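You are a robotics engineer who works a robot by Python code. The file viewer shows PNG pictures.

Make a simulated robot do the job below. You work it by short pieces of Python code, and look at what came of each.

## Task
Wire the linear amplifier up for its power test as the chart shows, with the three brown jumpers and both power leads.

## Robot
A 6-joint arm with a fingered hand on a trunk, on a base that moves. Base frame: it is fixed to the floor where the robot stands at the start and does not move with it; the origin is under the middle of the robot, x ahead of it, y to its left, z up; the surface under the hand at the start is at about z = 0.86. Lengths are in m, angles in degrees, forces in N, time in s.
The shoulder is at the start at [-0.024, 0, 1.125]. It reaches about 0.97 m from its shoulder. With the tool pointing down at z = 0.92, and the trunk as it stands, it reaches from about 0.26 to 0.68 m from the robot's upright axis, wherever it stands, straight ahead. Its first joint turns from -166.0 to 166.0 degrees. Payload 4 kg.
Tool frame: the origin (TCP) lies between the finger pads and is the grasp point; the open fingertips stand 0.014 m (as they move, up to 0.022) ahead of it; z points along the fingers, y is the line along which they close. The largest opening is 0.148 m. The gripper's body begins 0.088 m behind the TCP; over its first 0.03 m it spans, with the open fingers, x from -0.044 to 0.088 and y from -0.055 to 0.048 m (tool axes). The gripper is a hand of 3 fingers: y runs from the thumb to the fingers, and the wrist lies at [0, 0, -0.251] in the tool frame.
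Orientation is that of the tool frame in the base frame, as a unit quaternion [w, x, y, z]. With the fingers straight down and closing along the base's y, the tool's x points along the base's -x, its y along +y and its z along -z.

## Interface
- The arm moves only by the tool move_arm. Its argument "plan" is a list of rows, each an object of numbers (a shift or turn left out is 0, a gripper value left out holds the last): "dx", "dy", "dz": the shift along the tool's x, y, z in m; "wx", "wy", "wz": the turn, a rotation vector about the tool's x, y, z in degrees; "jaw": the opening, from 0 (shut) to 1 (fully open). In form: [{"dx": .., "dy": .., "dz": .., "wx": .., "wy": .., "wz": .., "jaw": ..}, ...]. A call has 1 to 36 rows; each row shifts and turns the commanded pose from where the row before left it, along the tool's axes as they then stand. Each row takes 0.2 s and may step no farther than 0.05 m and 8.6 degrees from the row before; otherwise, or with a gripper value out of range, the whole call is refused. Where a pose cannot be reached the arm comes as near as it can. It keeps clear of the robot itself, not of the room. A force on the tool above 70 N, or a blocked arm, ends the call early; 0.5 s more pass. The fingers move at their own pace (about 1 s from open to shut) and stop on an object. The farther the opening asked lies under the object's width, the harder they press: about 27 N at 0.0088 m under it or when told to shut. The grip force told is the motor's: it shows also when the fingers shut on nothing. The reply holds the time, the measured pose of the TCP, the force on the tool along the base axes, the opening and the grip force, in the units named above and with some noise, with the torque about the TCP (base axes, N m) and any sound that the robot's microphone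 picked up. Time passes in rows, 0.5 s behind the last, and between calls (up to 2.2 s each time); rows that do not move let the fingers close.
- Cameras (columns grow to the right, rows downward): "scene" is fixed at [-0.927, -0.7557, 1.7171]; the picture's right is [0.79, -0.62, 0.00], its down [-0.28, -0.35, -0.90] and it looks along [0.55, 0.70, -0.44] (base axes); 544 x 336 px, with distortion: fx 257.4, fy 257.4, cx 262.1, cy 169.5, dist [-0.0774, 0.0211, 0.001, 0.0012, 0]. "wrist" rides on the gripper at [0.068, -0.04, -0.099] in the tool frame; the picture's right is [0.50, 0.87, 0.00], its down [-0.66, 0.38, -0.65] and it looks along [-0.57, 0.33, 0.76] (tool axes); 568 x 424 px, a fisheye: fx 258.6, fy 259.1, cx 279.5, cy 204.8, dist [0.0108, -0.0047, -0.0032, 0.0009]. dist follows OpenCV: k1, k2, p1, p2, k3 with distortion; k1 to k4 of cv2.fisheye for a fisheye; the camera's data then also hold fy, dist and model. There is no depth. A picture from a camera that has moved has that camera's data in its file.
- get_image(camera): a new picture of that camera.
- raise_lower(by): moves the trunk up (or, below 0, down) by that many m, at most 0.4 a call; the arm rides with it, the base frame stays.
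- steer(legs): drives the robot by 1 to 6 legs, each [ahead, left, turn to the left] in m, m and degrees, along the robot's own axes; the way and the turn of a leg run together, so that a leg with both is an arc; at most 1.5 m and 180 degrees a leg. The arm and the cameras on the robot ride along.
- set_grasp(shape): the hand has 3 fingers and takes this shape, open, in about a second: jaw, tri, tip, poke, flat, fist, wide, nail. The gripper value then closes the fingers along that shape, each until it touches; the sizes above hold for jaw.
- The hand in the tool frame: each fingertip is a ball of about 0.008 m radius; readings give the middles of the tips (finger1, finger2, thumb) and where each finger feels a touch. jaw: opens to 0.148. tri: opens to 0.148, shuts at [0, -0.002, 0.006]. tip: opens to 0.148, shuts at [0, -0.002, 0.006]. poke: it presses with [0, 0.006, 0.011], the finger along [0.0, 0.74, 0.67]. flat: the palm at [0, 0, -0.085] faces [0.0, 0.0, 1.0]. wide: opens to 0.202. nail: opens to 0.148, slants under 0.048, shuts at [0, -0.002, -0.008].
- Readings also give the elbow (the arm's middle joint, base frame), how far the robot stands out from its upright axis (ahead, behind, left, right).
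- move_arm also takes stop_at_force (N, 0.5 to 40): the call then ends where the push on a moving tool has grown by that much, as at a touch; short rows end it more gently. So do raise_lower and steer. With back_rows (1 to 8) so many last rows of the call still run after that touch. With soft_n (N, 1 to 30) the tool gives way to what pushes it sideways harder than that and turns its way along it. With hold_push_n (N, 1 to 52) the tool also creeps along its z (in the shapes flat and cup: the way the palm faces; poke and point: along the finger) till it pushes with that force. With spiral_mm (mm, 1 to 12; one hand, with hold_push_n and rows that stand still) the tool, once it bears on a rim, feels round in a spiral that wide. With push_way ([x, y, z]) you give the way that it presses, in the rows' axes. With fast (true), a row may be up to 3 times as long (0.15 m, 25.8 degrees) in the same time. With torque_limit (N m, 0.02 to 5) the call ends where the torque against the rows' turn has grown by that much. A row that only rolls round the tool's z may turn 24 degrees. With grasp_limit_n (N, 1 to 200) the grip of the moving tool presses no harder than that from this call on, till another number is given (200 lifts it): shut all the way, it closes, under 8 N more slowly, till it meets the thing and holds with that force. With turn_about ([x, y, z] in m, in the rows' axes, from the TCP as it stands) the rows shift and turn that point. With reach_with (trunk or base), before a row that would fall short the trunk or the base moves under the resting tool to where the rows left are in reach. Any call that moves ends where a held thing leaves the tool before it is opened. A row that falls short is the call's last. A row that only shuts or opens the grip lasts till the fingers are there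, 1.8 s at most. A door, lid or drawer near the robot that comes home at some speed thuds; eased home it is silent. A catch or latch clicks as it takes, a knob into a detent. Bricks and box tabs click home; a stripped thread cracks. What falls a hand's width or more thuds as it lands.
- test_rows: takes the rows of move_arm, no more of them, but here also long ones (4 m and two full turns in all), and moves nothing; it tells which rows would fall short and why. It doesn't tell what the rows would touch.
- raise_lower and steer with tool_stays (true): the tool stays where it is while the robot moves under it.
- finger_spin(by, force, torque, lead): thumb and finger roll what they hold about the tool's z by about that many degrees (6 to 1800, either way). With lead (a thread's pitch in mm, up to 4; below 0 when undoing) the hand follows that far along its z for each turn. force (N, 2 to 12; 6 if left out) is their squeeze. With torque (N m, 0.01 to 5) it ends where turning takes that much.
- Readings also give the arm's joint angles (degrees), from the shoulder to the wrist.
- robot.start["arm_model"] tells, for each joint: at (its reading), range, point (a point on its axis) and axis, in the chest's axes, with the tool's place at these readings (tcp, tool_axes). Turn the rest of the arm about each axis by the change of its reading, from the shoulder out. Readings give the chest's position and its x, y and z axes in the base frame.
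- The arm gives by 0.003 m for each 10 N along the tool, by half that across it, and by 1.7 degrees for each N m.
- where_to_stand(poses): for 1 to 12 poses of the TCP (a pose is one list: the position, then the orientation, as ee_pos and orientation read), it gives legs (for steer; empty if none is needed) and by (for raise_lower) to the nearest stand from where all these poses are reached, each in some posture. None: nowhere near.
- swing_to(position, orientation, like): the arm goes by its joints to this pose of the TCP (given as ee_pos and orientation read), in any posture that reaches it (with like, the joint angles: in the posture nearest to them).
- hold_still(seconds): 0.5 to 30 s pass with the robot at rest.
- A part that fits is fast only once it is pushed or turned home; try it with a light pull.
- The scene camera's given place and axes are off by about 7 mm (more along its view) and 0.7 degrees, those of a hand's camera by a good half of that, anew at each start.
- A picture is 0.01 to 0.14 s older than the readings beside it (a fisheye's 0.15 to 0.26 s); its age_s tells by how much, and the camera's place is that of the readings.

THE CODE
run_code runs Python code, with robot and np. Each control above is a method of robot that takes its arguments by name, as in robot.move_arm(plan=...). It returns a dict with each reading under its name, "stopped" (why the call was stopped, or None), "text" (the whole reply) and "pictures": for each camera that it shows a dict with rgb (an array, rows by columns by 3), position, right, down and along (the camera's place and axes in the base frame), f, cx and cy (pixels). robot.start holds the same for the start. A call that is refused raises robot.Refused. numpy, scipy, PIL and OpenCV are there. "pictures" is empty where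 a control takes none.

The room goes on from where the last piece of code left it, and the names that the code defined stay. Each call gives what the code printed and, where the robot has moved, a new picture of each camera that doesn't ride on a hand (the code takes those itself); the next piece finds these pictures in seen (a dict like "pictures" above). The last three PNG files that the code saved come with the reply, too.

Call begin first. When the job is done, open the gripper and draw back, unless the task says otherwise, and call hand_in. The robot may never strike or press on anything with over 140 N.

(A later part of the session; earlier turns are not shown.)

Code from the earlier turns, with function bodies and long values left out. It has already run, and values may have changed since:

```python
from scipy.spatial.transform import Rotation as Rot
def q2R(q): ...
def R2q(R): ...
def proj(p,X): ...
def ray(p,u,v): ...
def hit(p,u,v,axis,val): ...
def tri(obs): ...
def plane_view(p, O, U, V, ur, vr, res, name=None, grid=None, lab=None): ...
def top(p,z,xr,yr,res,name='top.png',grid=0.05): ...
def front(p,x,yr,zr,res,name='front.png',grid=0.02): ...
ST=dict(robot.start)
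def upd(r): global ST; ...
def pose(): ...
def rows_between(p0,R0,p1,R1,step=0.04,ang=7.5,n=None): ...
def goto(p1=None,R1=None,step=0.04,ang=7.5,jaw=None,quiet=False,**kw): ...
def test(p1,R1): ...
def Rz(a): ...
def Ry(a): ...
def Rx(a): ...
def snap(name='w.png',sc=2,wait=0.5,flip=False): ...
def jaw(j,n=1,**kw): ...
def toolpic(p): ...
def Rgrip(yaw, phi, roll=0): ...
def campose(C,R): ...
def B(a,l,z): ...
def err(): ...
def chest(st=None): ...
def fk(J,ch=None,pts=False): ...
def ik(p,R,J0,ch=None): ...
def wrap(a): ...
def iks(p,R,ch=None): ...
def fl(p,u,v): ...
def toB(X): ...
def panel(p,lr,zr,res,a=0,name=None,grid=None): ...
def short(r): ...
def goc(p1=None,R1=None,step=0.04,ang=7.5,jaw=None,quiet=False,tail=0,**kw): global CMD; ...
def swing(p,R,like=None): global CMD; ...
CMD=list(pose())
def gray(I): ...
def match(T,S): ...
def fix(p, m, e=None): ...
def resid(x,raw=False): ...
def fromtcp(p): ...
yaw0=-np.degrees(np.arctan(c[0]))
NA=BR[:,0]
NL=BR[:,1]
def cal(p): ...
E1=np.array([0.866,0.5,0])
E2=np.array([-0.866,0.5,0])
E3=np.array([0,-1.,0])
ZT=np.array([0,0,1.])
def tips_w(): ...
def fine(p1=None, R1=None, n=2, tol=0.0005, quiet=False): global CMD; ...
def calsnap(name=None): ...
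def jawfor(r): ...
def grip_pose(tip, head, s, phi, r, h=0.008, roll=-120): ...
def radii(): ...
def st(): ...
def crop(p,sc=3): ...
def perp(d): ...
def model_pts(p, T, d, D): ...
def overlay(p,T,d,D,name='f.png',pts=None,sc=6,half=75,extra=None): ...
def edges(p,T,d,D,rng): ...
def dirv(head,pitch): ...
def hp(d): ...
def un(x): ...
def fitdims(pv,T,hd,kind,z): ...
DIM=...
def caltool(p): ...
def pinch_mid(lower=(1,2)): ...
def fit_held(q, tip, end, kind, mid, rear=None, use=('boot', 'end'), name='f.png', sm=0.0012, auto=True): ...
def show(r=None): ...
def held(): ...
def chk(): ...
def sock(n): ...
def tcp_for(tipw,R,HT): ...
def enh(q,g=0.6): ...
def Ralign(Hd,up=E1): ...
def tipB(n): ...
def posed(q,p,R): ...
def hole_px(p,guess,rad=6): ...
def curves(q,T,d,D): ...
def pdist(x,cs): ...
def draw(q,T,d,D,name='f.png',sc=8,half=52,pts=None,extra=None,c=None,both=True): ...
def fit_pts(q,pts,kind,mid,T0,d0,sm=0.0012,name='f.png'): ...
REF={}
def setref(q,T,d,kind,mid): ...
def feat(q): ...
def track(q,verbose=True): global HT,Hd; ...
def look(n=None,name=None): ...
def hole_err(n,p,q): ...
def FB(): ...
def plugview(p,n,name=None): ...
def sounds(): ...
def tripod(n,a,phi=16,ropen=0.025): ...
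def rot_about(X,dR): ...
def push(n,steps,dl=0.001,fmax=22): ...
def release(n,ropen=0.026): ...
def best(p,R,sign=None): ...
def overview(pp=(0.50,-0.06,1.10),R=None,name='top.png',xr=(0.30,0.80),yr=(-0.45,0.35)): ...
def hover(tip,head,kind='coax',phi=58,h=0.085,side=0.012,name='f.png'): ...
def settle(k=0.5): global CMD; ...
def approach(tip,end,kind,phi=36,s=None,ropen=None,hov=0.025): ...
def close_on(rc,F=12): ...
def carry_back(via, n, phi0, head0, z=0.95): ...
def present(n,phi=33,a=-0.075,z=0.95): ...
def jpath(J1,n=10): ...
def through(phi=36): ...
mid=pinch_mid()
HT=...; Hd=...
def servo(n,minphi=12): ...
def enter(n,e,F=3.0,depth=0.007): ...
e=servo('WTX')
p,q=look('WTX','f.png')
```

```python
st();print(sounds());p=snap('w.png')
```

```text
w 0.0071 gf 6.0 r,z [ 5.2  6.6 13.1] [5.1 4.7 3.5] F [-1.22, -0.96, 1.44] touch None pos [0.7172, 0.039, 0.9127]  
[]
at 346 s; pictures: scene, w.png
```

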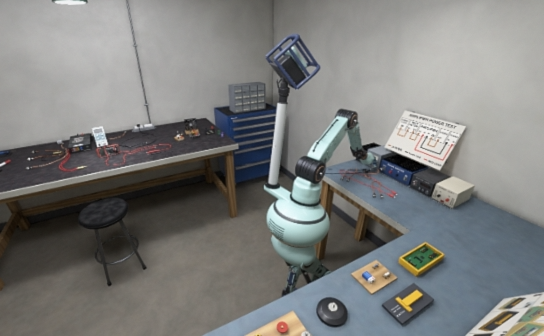

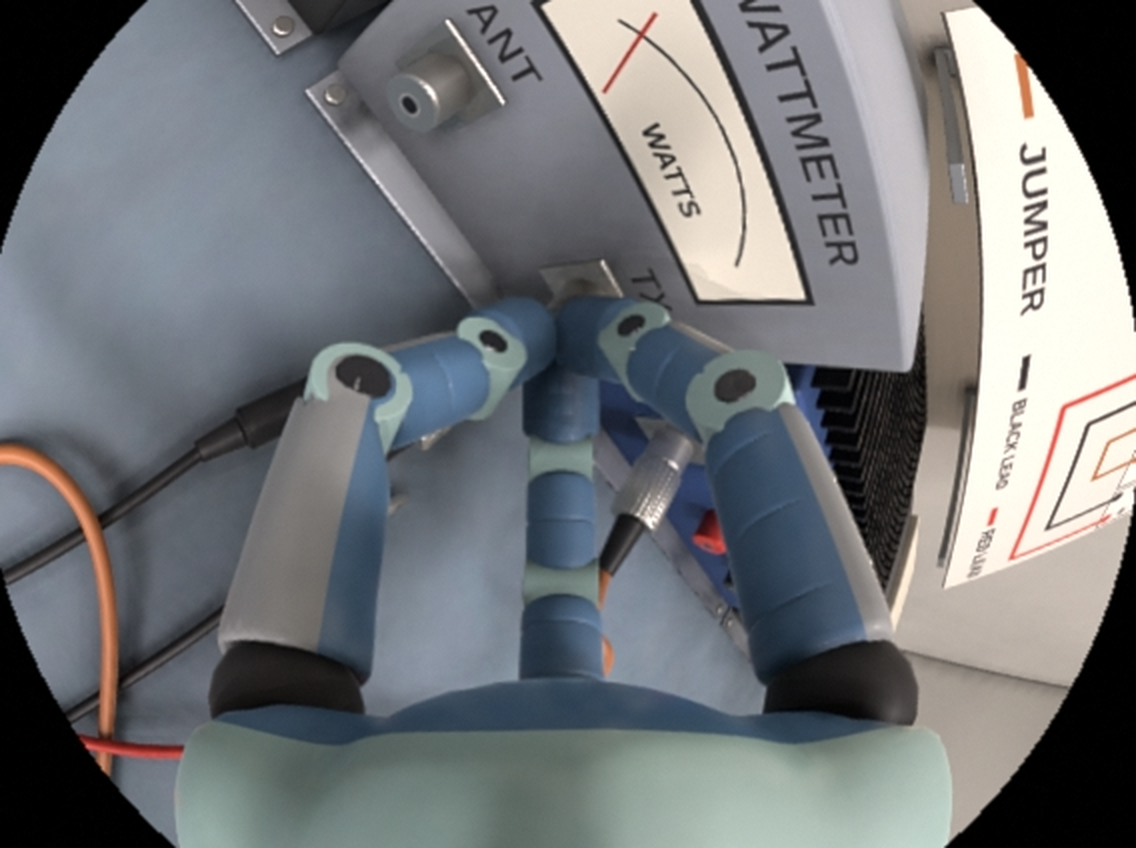

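```python
goc(CMD[0]-0.02*NA+[0,0,0.012],quiet=True,step=0.006);st()
goc(CMD[0]-0.03*NA+[0,0,0.04],Rgrip(yaw0,40,-120),quiet=True,jaw=0.9)
p=calsnap('w.png')
top(p,0.868,(0.56,0.76),(-0.06,0.16),0.00025,'f.png',0.01)
```

```text
t 346.2 pos [0.7177, 0.0388, 0.9128] F [0.5, -0.6, -0.1] w 0.0001 gf 11.6 J [-8.2, 45.0, 0.0, 92.1, 46.2, -22.6, 26.2] stopped in row 1: the held thing left the tool; the commanded pose is 
   err mm [0. 0. 0.] deg [0. 0. 0.]
w 0.0001 gf 11.6 r,z [6.2 6.1 7.1] [7.5 6.2 6. ] F [0.5, -0.6, -0.1] touch None pos [0.7177, 0.0388, 0.9128] stopped in row 1: the held thing left the tool; the commanded pose is now the measured one
at 348 s; pictures: scene, w.png, f.png
```

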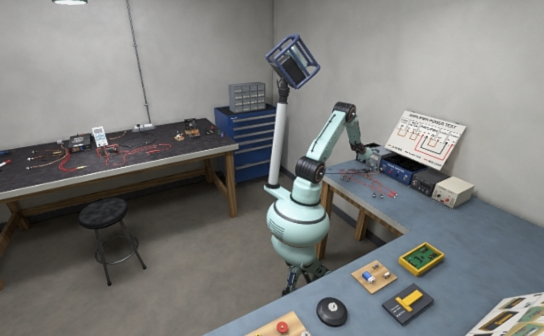

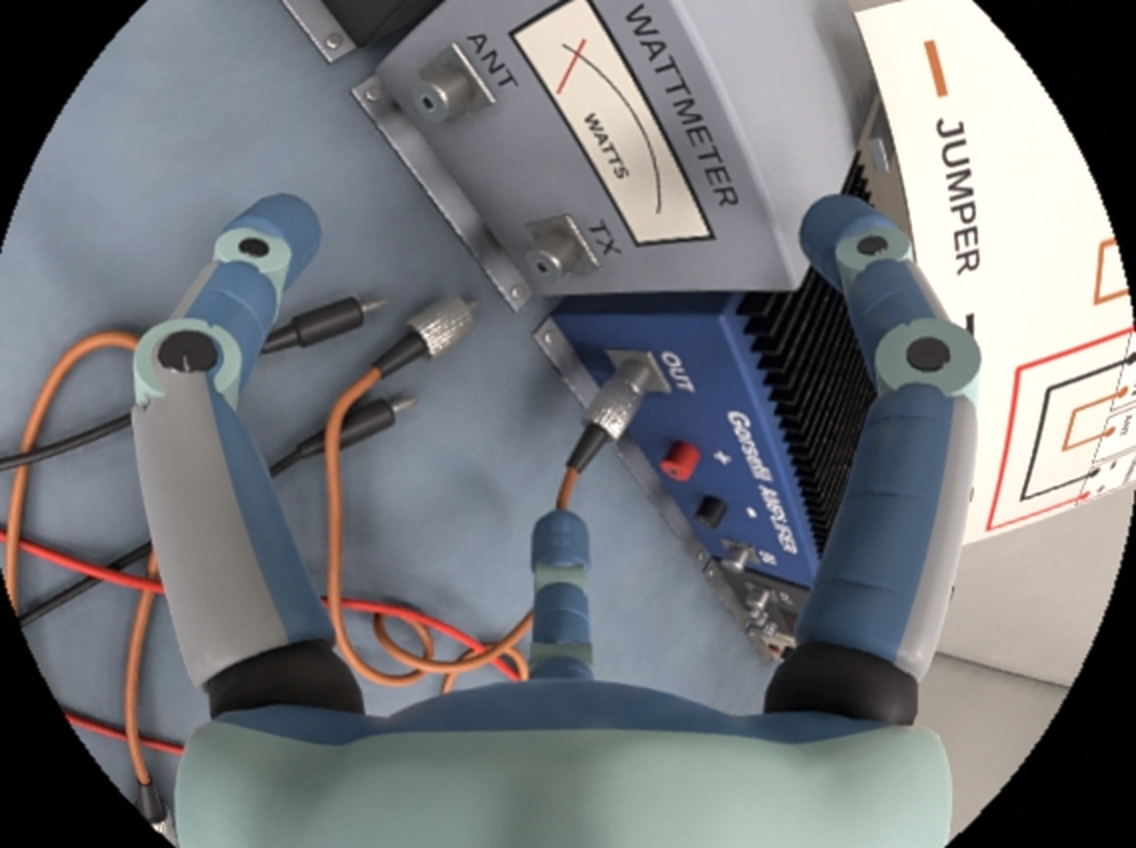

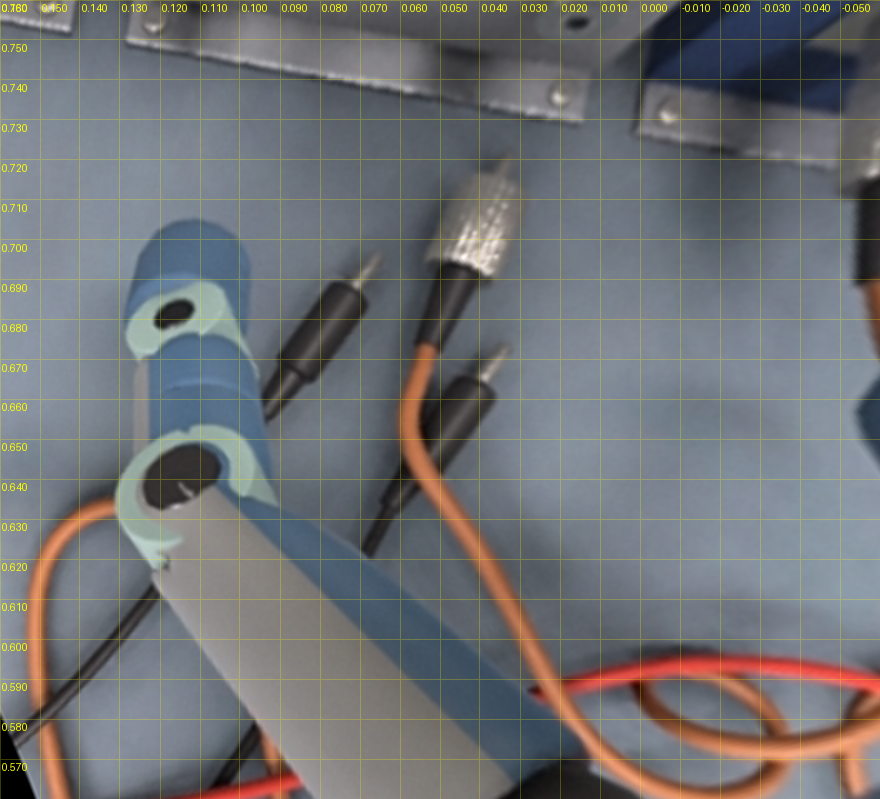

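```python
def up_to_pos(pp,R):
    # get to the J6>0 posture from wherever, in free air
    if ST['joint angles'][5]<5:
        if CMD[0][2]<0.99: goc([CMD[0][0]-0.05,CMD[0][1],1.0],quiet=True)
        try: swing(pp,R,best(pp,R,1))
        except robot.Refused as e:
            print('refused');goc(CMD[0]+[-0.03,0,0.06],quiet=True);swing(np.array(pp)+[0,0,0.06],R,best(np.array(pp)+[0,0,0.06],R,1));goc(pp,R,quiet=True)
    else: goc(pp,R,quiet=True)
def nudge(path,head=0,z=0.8695,zup=0.05):
    R=Rgrip(head,115,120);tip=0.045*E2+0.006*ZT
    P=[np.r_[a,z]-R@tip for a in path]
    up_to_pos(P[0]+[0,0,0.11],R);goc(P[0]+[0,0,0.03],R,jaw=0.5,quiet=True,tail=2);settle(0.6)
    r=goc(P[0],quiet=True,step=0.003,stop_at_force=3);print(tips_w()[1])
    dz=CMD[0][2]-P[0][2]+(0.001 if r['stopped'] else 0)
    for a in P[1:]:
        r=goc(a+[0,0,dz],quiet=True,step=0.005,stop_at_force=5)
    back=P[-2]-P[-1];goc(CMD[0]+0.005*back/np.linalg.norm(back),quiet=True)
    goc(CMD[0]+[0,0,zup],quiet=True,step=0.015)
nudge([(0.664,0.076),(0.668,0.118)])
goc([0.62,0.05,0.96],Rgrip(0,95,120),jaw=1.0,quiet=True)
p=calsnap('w.png');top(p,0.868,(0.56,0.76),(-0.06,0.16),0.00025,'f.png',0.01)
```

```text
Traceback (most recent call last):
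  File "code66", line 20, in <module>
    nudge([(0.664,0.076),(0.668,0.118)])
    ~~~~~^^^^^^^^^^^^^^^^^^^^^^^^^^^^^^^
  File "code66", line 13, in nudge
    up_to_pos(P[0]+[0,0,0.11],R);goc(P[0]+[0,0,0.03],R,jaw=0.5,quiet=True,tail=2);settle(0.6)
    ~~~~~~~~~^^^^^^^^^^^^^^^^^^^
  File "code66", line 6, in up_to_pos
    try: swing(pp,R,best(pp,R,1))
                    ~~~~^^^^^^^^
  File "code56", line 3, in best
    c=iks(p,R);c=[k for k in c if sign is None or np.sign(k[0][5])==sign];c.sort(key=lambda k:-k[1]);return c[0][0]
                                                                                                            ~^^^
IndexError: list index out of range
at 349 s; pictures: scene
```

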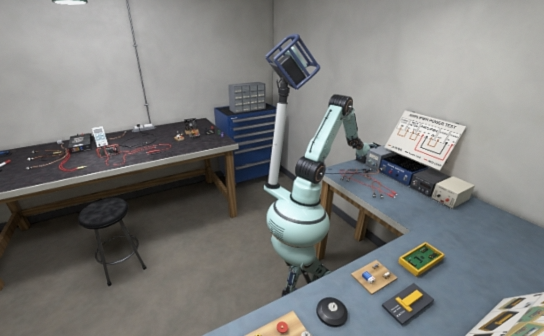

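```python
def nudge(path,head=0,z=0.8695,zup=0.05,tilt=25,r=0.045):
    cands=[]
    for roll,ev,fi in((120,E2,1),(0,E3,2),(-120,E1,0)):
        R=Rgrip(head,90+tilt,roll);tip=r*ev+0.006*ZT;P=[np.r_[a,z]-R@tip for a in path]
        c=[k for k in iks(P[0]+[0,0,0.06],R) if k[0][5]>0]
        if c: cands.append((c[0][1]-abs(c[0][0][6]-ST['joint angles'][6])*0.1,R,P,fi,c[0]))
    cands.sort(key=lambda k:-k[0]);_,R,P,fi,J=cands[0];print(J)
    up_to_pos(P[0]+[-0.03,0,0.10],R);goc(P[0]+[0,0,0.03],R,jaw=jawfor(r),quiet=True,tail=2);settle(0.6)
    rr=goc(P[0],quiet=True,step=0.003,stop_at_force=3);print(tips_w()[fi])
    dz=CMD[0][2]-P[0][2]+(0.001 if rr['stopped'] else 0)
    for a in P[1:]:
        goc(a+[0,0,dz],quiet=True,step=0.005,stop_at_force=5)
    back=P[-2]-P[-1];goc(CMD[0]+0.005*back/np.linalg.norm(back),quiet=True)
    goc(CMD[0]+[0,0,zup],quiet=True,step=0.015)
show()
nudge([(0.664,0.077),(0.668,0.118)],head=170,tilt=28,r=0.034)
goc(CMD[0]+[-0.04,-0.05,0.02],jaw=1.0,quiet=True)
p=calsnap('w.png');top(p,0.868,(0.56,0.76),(-0.06,0.16),0.00025,'f.png',0.01)
```

```text
t 348.7 pos [0.6384, 0.0458, 1.0003] F [-1.0, -0.3, 0.0] w 0.1324 gf 0.1 J [-9.6, 26.5, 0.0, 109.2, 53.5, -19.7, 20.3] 
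(array([ -9.,  41.,   0.,  78., -21.,  28.,  35.]), 69.0)
t 350.8 pos [0.6609, 0.0728, 0.9907] F [0.4, 0.0, 1.0] w 0.1324 gf 0.0 J [-9.4, 33.4, 0.0, 84.8, -21.0, 29.1, 35.3] 
   err mm [ 0.1  0.5 -0.1] deg [ 0.11 -0.04 -0.18]
[0.6618 0.0773 0.8697]
at 361 s; pictures: scene, w.png, f.png
```

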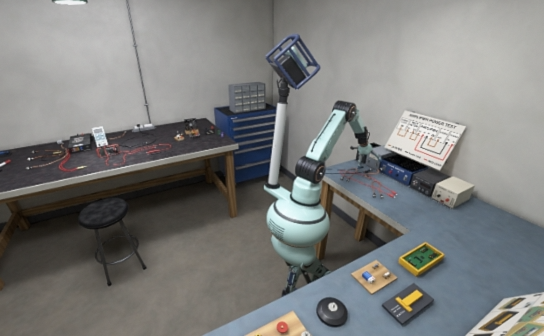

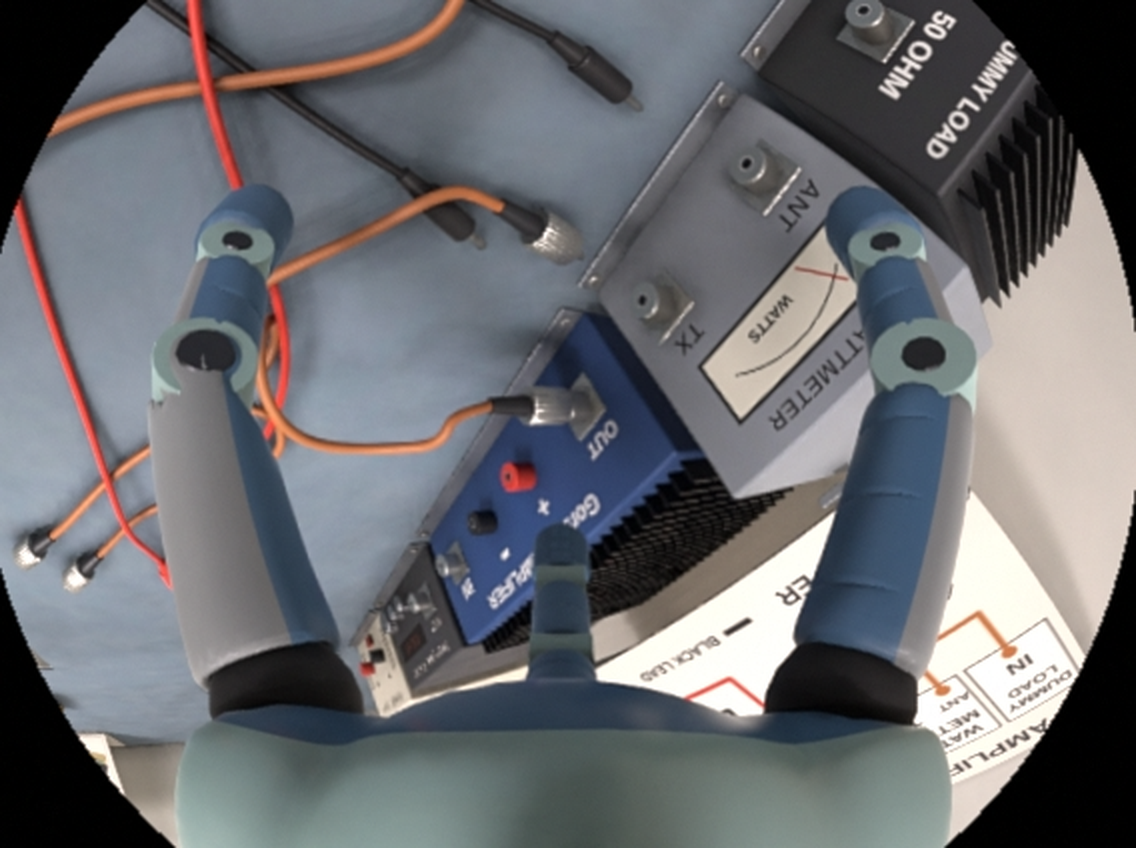

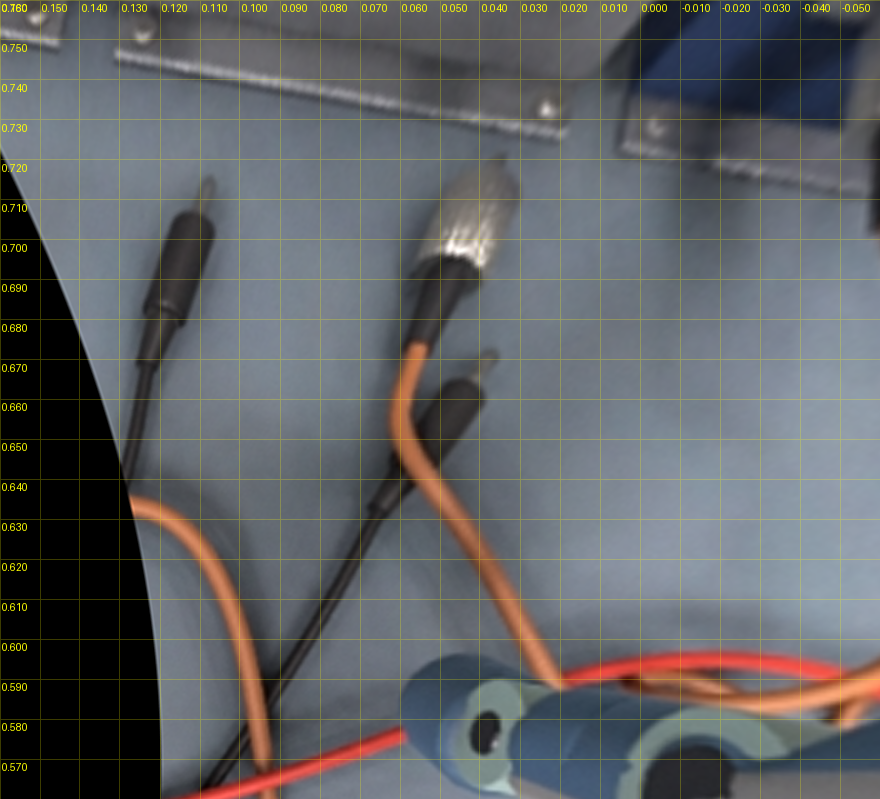

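```python
def to_neg(X,R):
    if ST['joint angles'][5]>-5:
        try: swing(X,R,best(X,R,-1))
        except robot.Refused:
            print('refused');X2=np.array(X)+[-0.03,0,0.05];goc(CMD[0]+[0,0,0.05],quiet=True);swing(X2,R,best(X2,R,-1));goc(X,R,quiet=True)
    else: goc(X,R,quiet=True)
goc(CMD[0]+[-0.02,0,0.03],jaw=0.3,quiet=True)
to_neg([0.65,0.05,0.98],Rgrip(-23,32,-120))
pg,Rg,rc,head=approach([0.7207,0.0337],[0.6725,0.0545],'coax',phi=31,s=0.029)
ims=[crop(snap('w.png'))]
```

```text
t 364.2 pos [0.6491, 0.05, 0.9799] F [0.4, -0.8, -0.6] w 0.0437 gf 0.0 J [-15.5, 34.0, 0.0, 105.7, 62.7, -37.7, 24.1] 
   err mm [-0.9  0.  -0.1] deg [ 0.11 -0.09  0.15]
t 371.5 pos [0.6925, 0.0463, 0.8815] F [-0.9, 0.1, 1.2] w 0.0305 gf 0.1 J [-13.9, 50.0, 0.0, 93.8, 55.9, -39.9, 31.3] stopped in row 11: the force on the tool changed by as much as was ask
   err mm [0. 0. 0.] deg [0. 0. 0.]
head -23.3 off mm [-1.2  1.   1.5] tips z [0.8991 0.8686 0.8691]
w 0.0305 gf 0.1 r,z [23.9 23.6 23.1] [5.7 6.3 6. ] F [-0.9, 0.1, 1.2] touch [None, None, [-0.0052, -0.0247, 0.0157]] pos [0.6925, 0.0463, 0.8815] stopped in row 11: the force on the tool changed by as much as was asked; the commanded pose now lies on the row's line, as far along as the tool got
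at 372 s; pictures: scene, w.png
```

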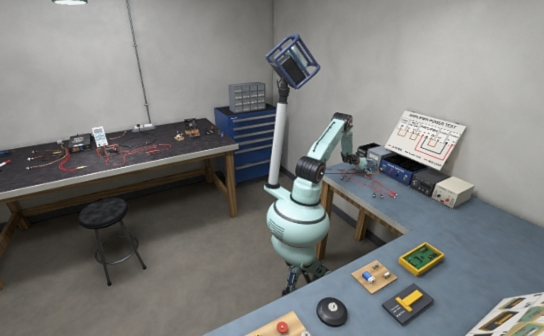

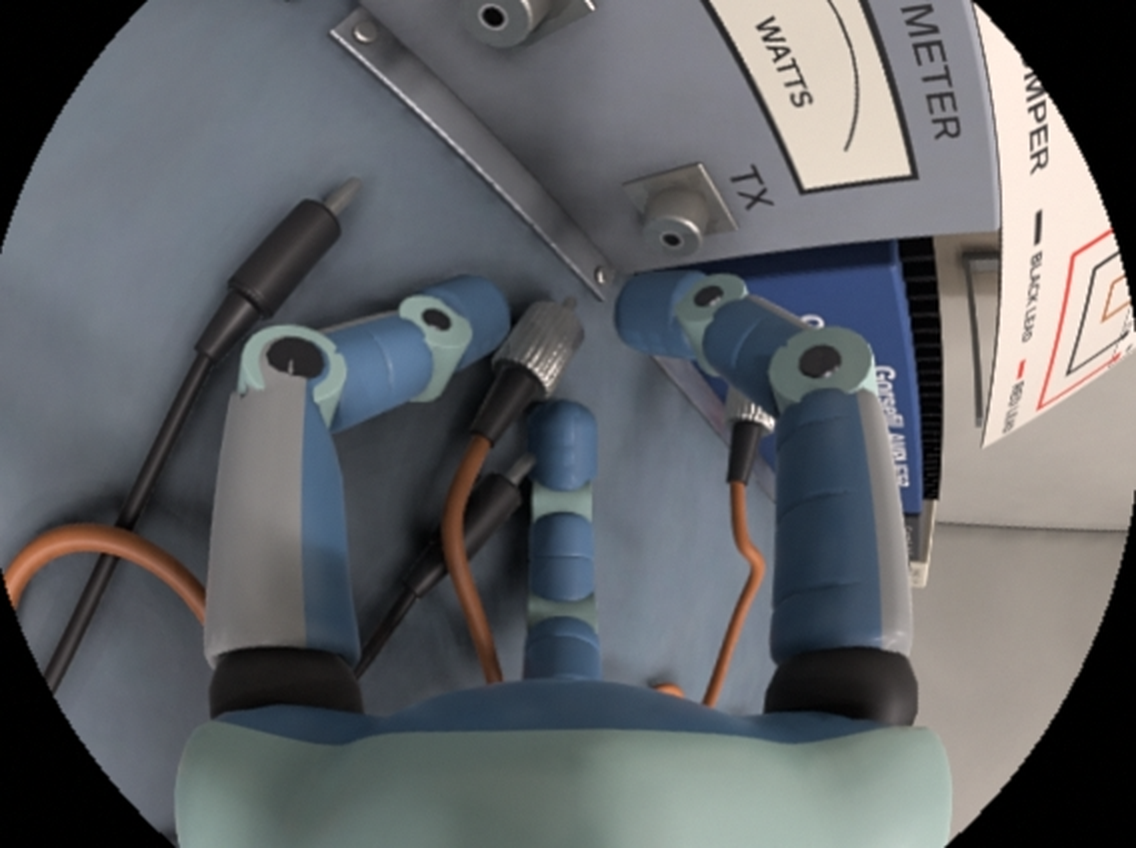

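```python
close_on(rc)
goc(CMD[0]+[0,0,0.012]-0.004*NA,step=0.004,quiet=True);st();chk()
goc(CMD[0]+[0,0,0.02]-0.01*NA,Rgrip(yaw0,29,-120),step=0.008,ang=4,quiet=True);chk();settle(0.5)
p=snap('w.png');st();q=caltool(p)
mid=pinch_mid();Hd=np.array([0.44,0.25,0.86]);Hd/=np.linalg.norm(Hd);HT=mid+0.029*Hd
draw(enh(q),HT,Hd,DIM['coax'],'f.png',c=(265,185))
```

```text
w 0.0241 gf 1.5 r,z [14.6 16.8 18. ] [3.7 4.5 4.8] F [-0.12, 0.1, 0.27] touch [None, [-0.0125, 0.0022, 0.0051], [-0.0038, -0.0128, 0.0043]] pos [0.6928, 0.0463, 0.8813]  
t 374.9 pos [0.6931, 0.0468, 0.8789] F [0.0, -0.1, 1.3] w 0.0214 gf 0.6 J [-13.9, 50.3, 0.0, 93.5, 55.8, -40.0, 31.5] stopped in row 6: the force on the tool changed by as much as was aske
   err mm [0. 0. 0.] deg [0. 0. 0.]
w 0.0214 gf 0.1 r,z [17.  18.5 18.3] [4.8 6.  5.7] F [0.8, 0.3, 2.7] touch [None, [-0.0139, 0.0041, 0.0047], [-0.0046, -0.017, 0.0122]] pos [0.6928, 0.0465, 0.8788]  
w 0.0187 gf 10.6 r,z [ 8.4 15.7 16.1] [2.6 4.7 5.5] F [0.27, 0.31, 0.86] touch [[0.0027, 0.0021, 0.0077], [-0.0098, 0.0035, 0.0045], [-0.0037, -0.0122, 0.0051]] pos [0.6926, 0.0457, 0.878]  
[[0.6985 0.0429 0.8839]
 [0.6874 0.0326 0.8695]
 [0.6989 0.0584 0.8686]]
w 0.0182 gf 12.2 r,z [ 7.1 15.7 17.6] [1.9 4.8 5.3] F [0.0, -0.1, -0.8] touch [[0.0017, 0.0011, 0.0062], [-0.0113, 0.0042, 0.0045], [-0.0029, -0.0113, 0.0054]] pos [0.6885, 0.0464, 0.8899]  
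w 0.0179 gf 11.9 r,z [ 7.2 15.7 17.6] [1.5 4.8 5.3] F [0.01, 0.06, -0.44] touch [[0.0014, 0.0002, 0.0048], [-0.0112, 0.0027, 0.0049], [-0.0033, -0.0125, 0.0056]] pos [0.6794, 0.0498, 0.911]
at 380 s; pictures: scene, w.png, f.png
```

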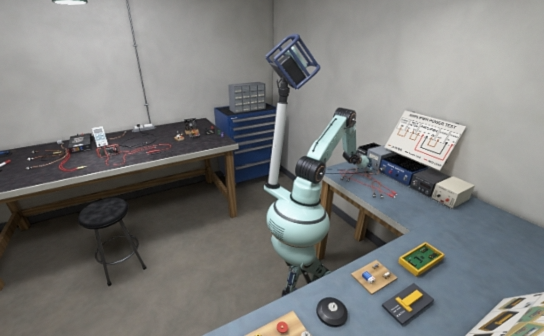

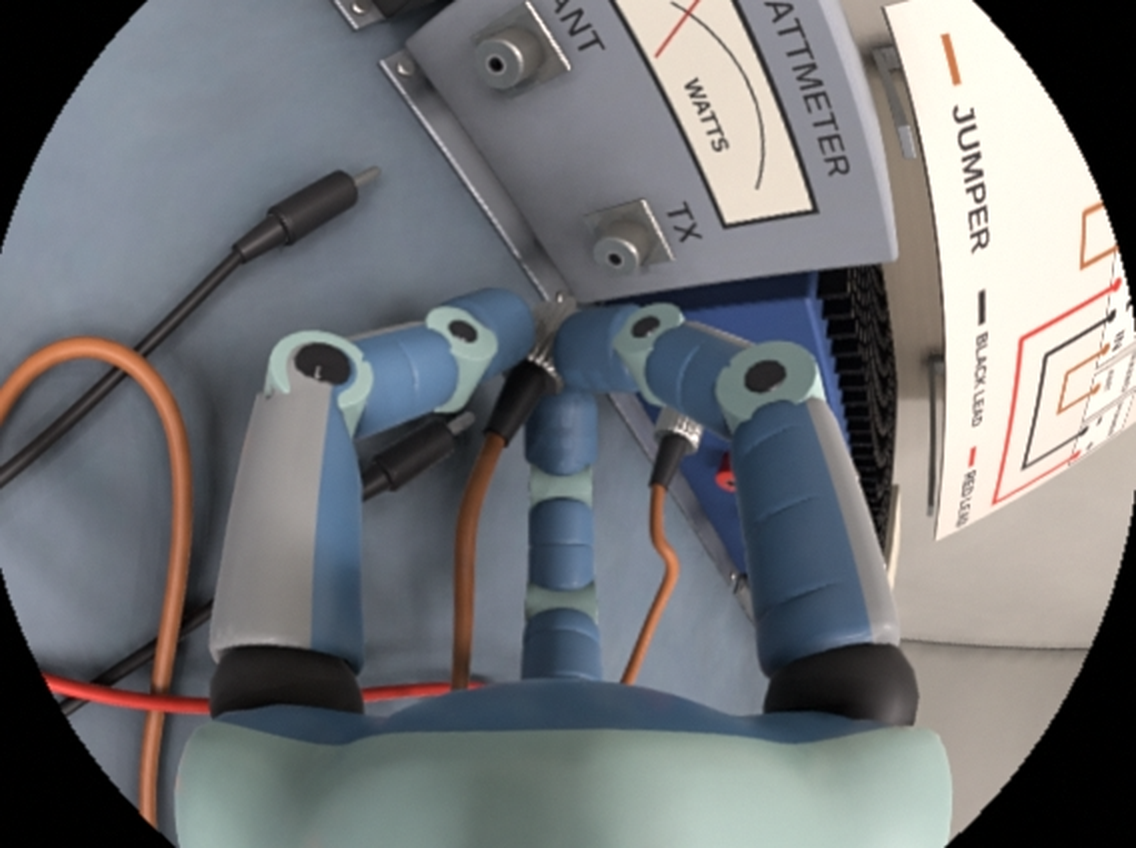

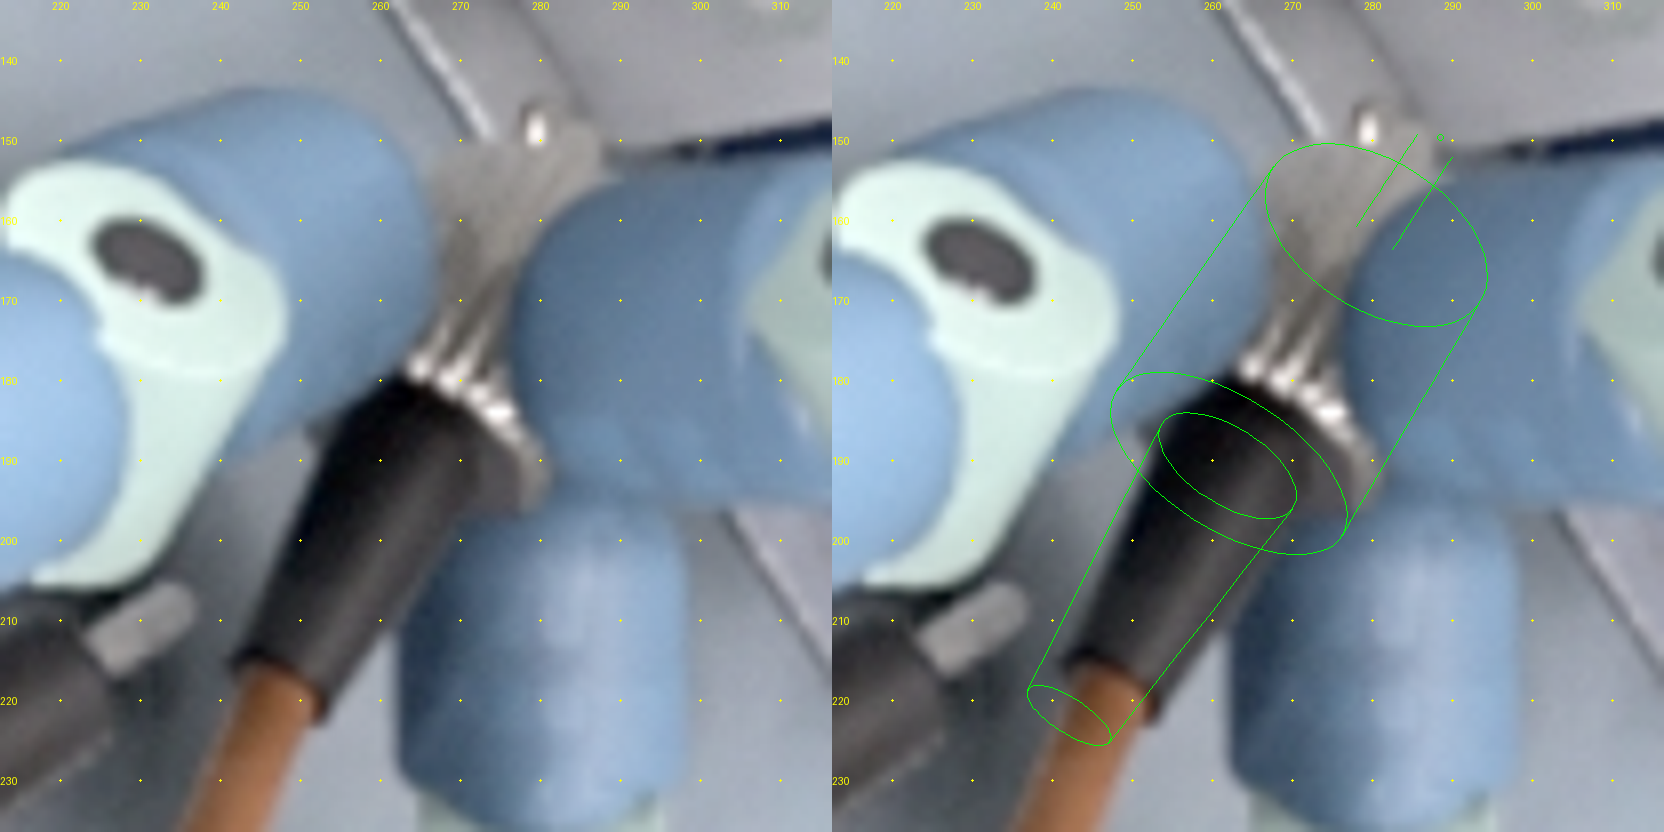

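```python
HT,Hd=fit_pts(q,dict(tip=[(285.5,149)],endc=[(247,219.3)],boot=[(252,192),(243,212.5),(268,200),(255.5,218.5)],rear=[(250.5,186),(267,179.3),(279.5,191),(275,197.3)],front=[(272,150.3)]),'coax',mid,HT,Hd,name='f0.png')
setref(q,HT,Hd,'coax',mid)
e=servo('WTX')
enter('WTX',e,F=2.5)
```

```text
tip [ 3.9  1.7 33.5] d [0.373 0.205 0.905] rel pitch 25.2 side -0.5 pinch s=31.1 off [ 0.4 -0.2 -0.1] res [ 0.3  0.1  0.4 -0.1  0.   0.7 -0.4 -0.5  1.1  0.4 -0.6  2.   1.6  0.4 -0.2 -0.1]
  track tip [ 3.8  1.6 33.6] pitch 24.9 side -0.5 ncc [0.99, 0.94] dP [ 0. -0.  0.] gf 5.7
  hole px [296. 129.] pred [296.4 129.5] hole-sock [-0.   0.5 -0. ] hole-tip [19.5  0.7  0.2]
  track tip [ 3.6  1.1 33.9] pitch 24.0 side -1.0 ncc [0.99, 0.95] dP [ 0.1 -0.   0.1] gf 5.5
  hole px [290.9 136.6] pred [291.8 139.1] hole-sock [0.  1.9 0.4] hole-tip [9.9 1.1 0.9]
t 386.6 pos [0.7045, 0.0407, 0.9131] F [-1.8, -0.3, -0.7] w 0.0194 gf 9.0 J [-9.3, 46.8, 0.0, 99.6, 28.7, -41.7, 44.9] stopped in row 11: the force on the tool changed by as much as was ask
   err mm [0. 0. 0.] deg [0. 0. 0.]
  track tip [ 4.5  0.  33.4] pitch 24.6 side -4.2 ncc [0.97, 0.95] dP [-0.1  0.2 -0.1] gf 8.3
tip [1.4 0.8 0.7] F [-0.4 -0.3  0. ] []
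w 0.0188 gf 8.3 r,z [ 6.6 16.7 16. ] [0.7 5.3 5.2] F [-0.45, -0.18, 0.05] touch [[-0.0003, -0.0003, 0.0035], [-0.011, 0.0043, 0.0052], [-0.0029, -0.012, 0.0047]] pos [0.7033, 0.0412, 0.913]
at 387 s; pictures: scene, f0.png, f1.png, f.png
```

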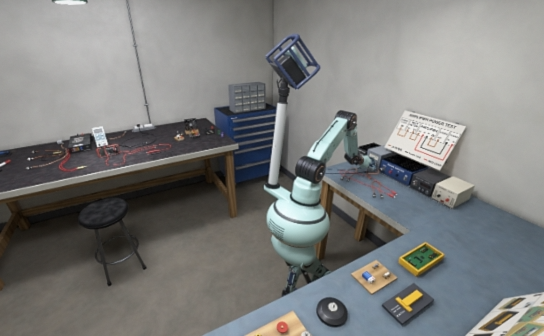

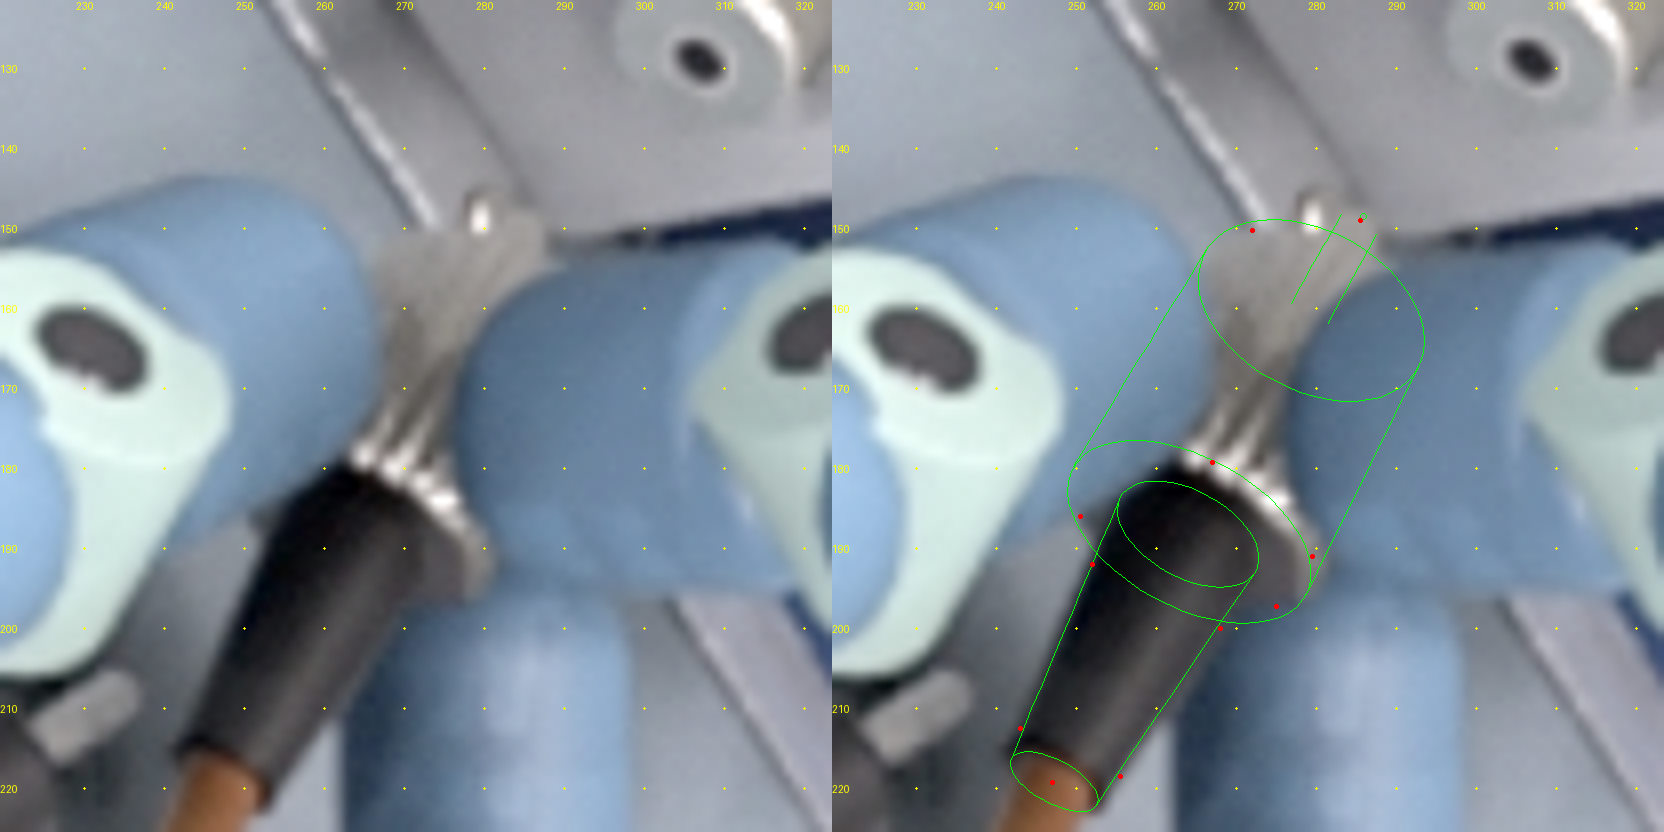

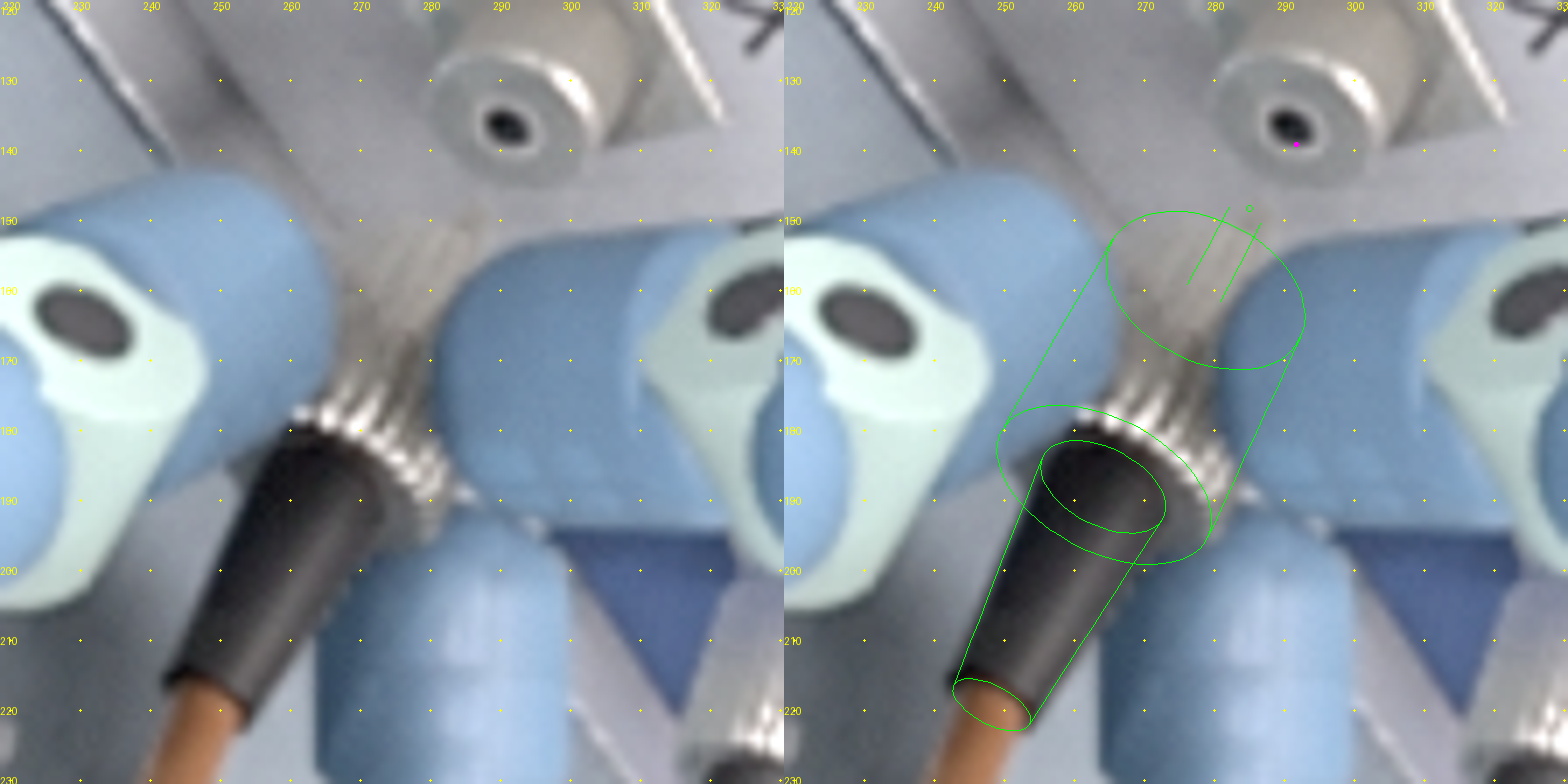

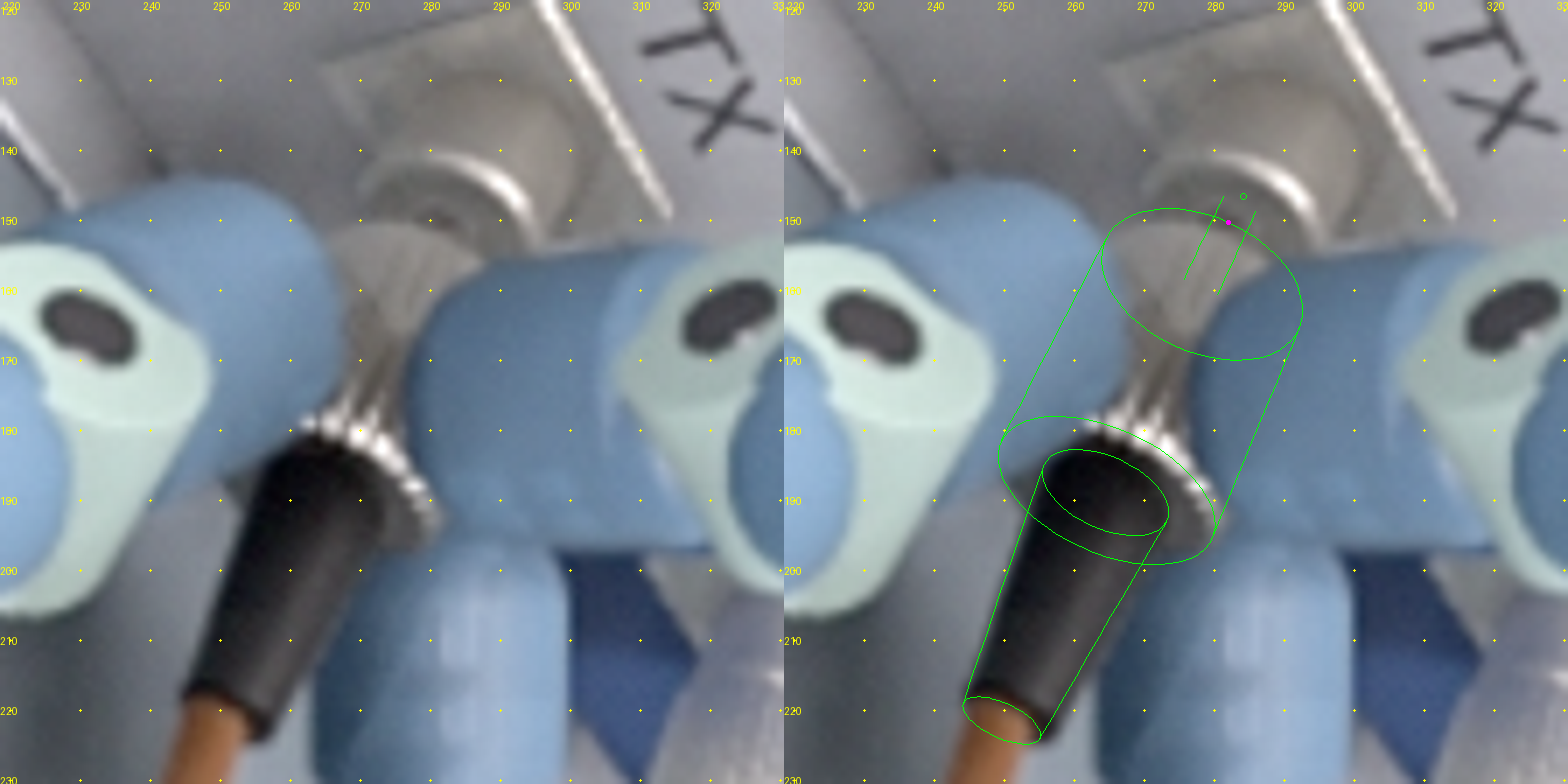

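```python
def toolpitch(): return -np.degrees(np.arcsin(CMD[1][2,2]))
def flatten(target=14):
    X=CMD[0]+CMD[1]@(HT-REF['s']*Hd);a=toolpitch()-target
    if a>1:
        dR=Rot.from_rotvec(-np.radians(a)*NL).as_matrix();goc(X+dR@(CMD[0]-X),dR@CMD[1],quiet=True,ang=1.5,tail=1)
push('WTX',2,dl=0.001,fmax=2.5)
flatten(14)
p,q=look('WTX','f0.png');print(tipB('WTX'),FB());st()
push('WTX',6,dl=0.0012,fmax=7.0)
p,q=look('WTX','f.png');print(tipB('WTX'),FB());st()
```

```text
cmd 3.6 tip [1.8 1.6 1.2] F [-1.3  0.7 -0. ] gf 8.5 []
cmd 4.6 tip [1.5 2.1 1.5] F [-3.1 -0.  -0.3] gf 11.8 []
  track tip [-0.2 -3.3 35.3] pitch 14.0 side -4.9 ncc [0.93, 0.84] dP [-0.3 -0.  -0.2] gf 12.7
[3.8667 2.0442 0.6977] [-2.3  0.4 -1.6]
w 0.0197 gf 12.7 r,z [ 6.1 16.4 16. ] [1.6 5.1 5.2] F [-2.19, 0.83, -1.56] touch [[-0.0007, -0.001, 0.0016], [-0.0108, 0.004, 0.005], [-0.0033, -0.0121, 0.0054]] pos [0.7041, 0.0417, 0.9129]  
cmd 5.7 tip [5.2 2.7 1.1] F [-4.9 -0.2 -0.8] gf 11.8 []
cmd 6.9 tip [6.4 3.3 0.5] F [-5.   0.1 -1.2] gf 11.8 []
cmd 8.1 tip [ 7.2  3.3 -0. ] F [-7.  -0.3 -0.8] gf 12.2 []
cmd 9.3 tip [ 7.6  2.8 -0.1] F [-7.3  0.5 -1.1] gf 11.3 []
  track tip [-0.5 -2.4 35.1] pitch 14.9 side -3.0 ncc [0.96, 0.83] dP [-0.5 -0.2 -0.3] gf 12.0
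[7.5987 1.8542 0.0549] [-7.4  0.8 -0.7]
w 0.0197 gf 12.0 r,z [ 4.7 16.8 16. ] [1.3 4.3 5. ] F [-7.12, 2.09, -0.73] touch [[-0.0008, -0.001, 0.0022], [-0.0111, 0.0035, 0.0037], [-0.0014, -0.0125, 0.0051]] pos [0.708, 0.0418, 0.912]
at 395 s; pictures: scene, f0.png, f.png
```

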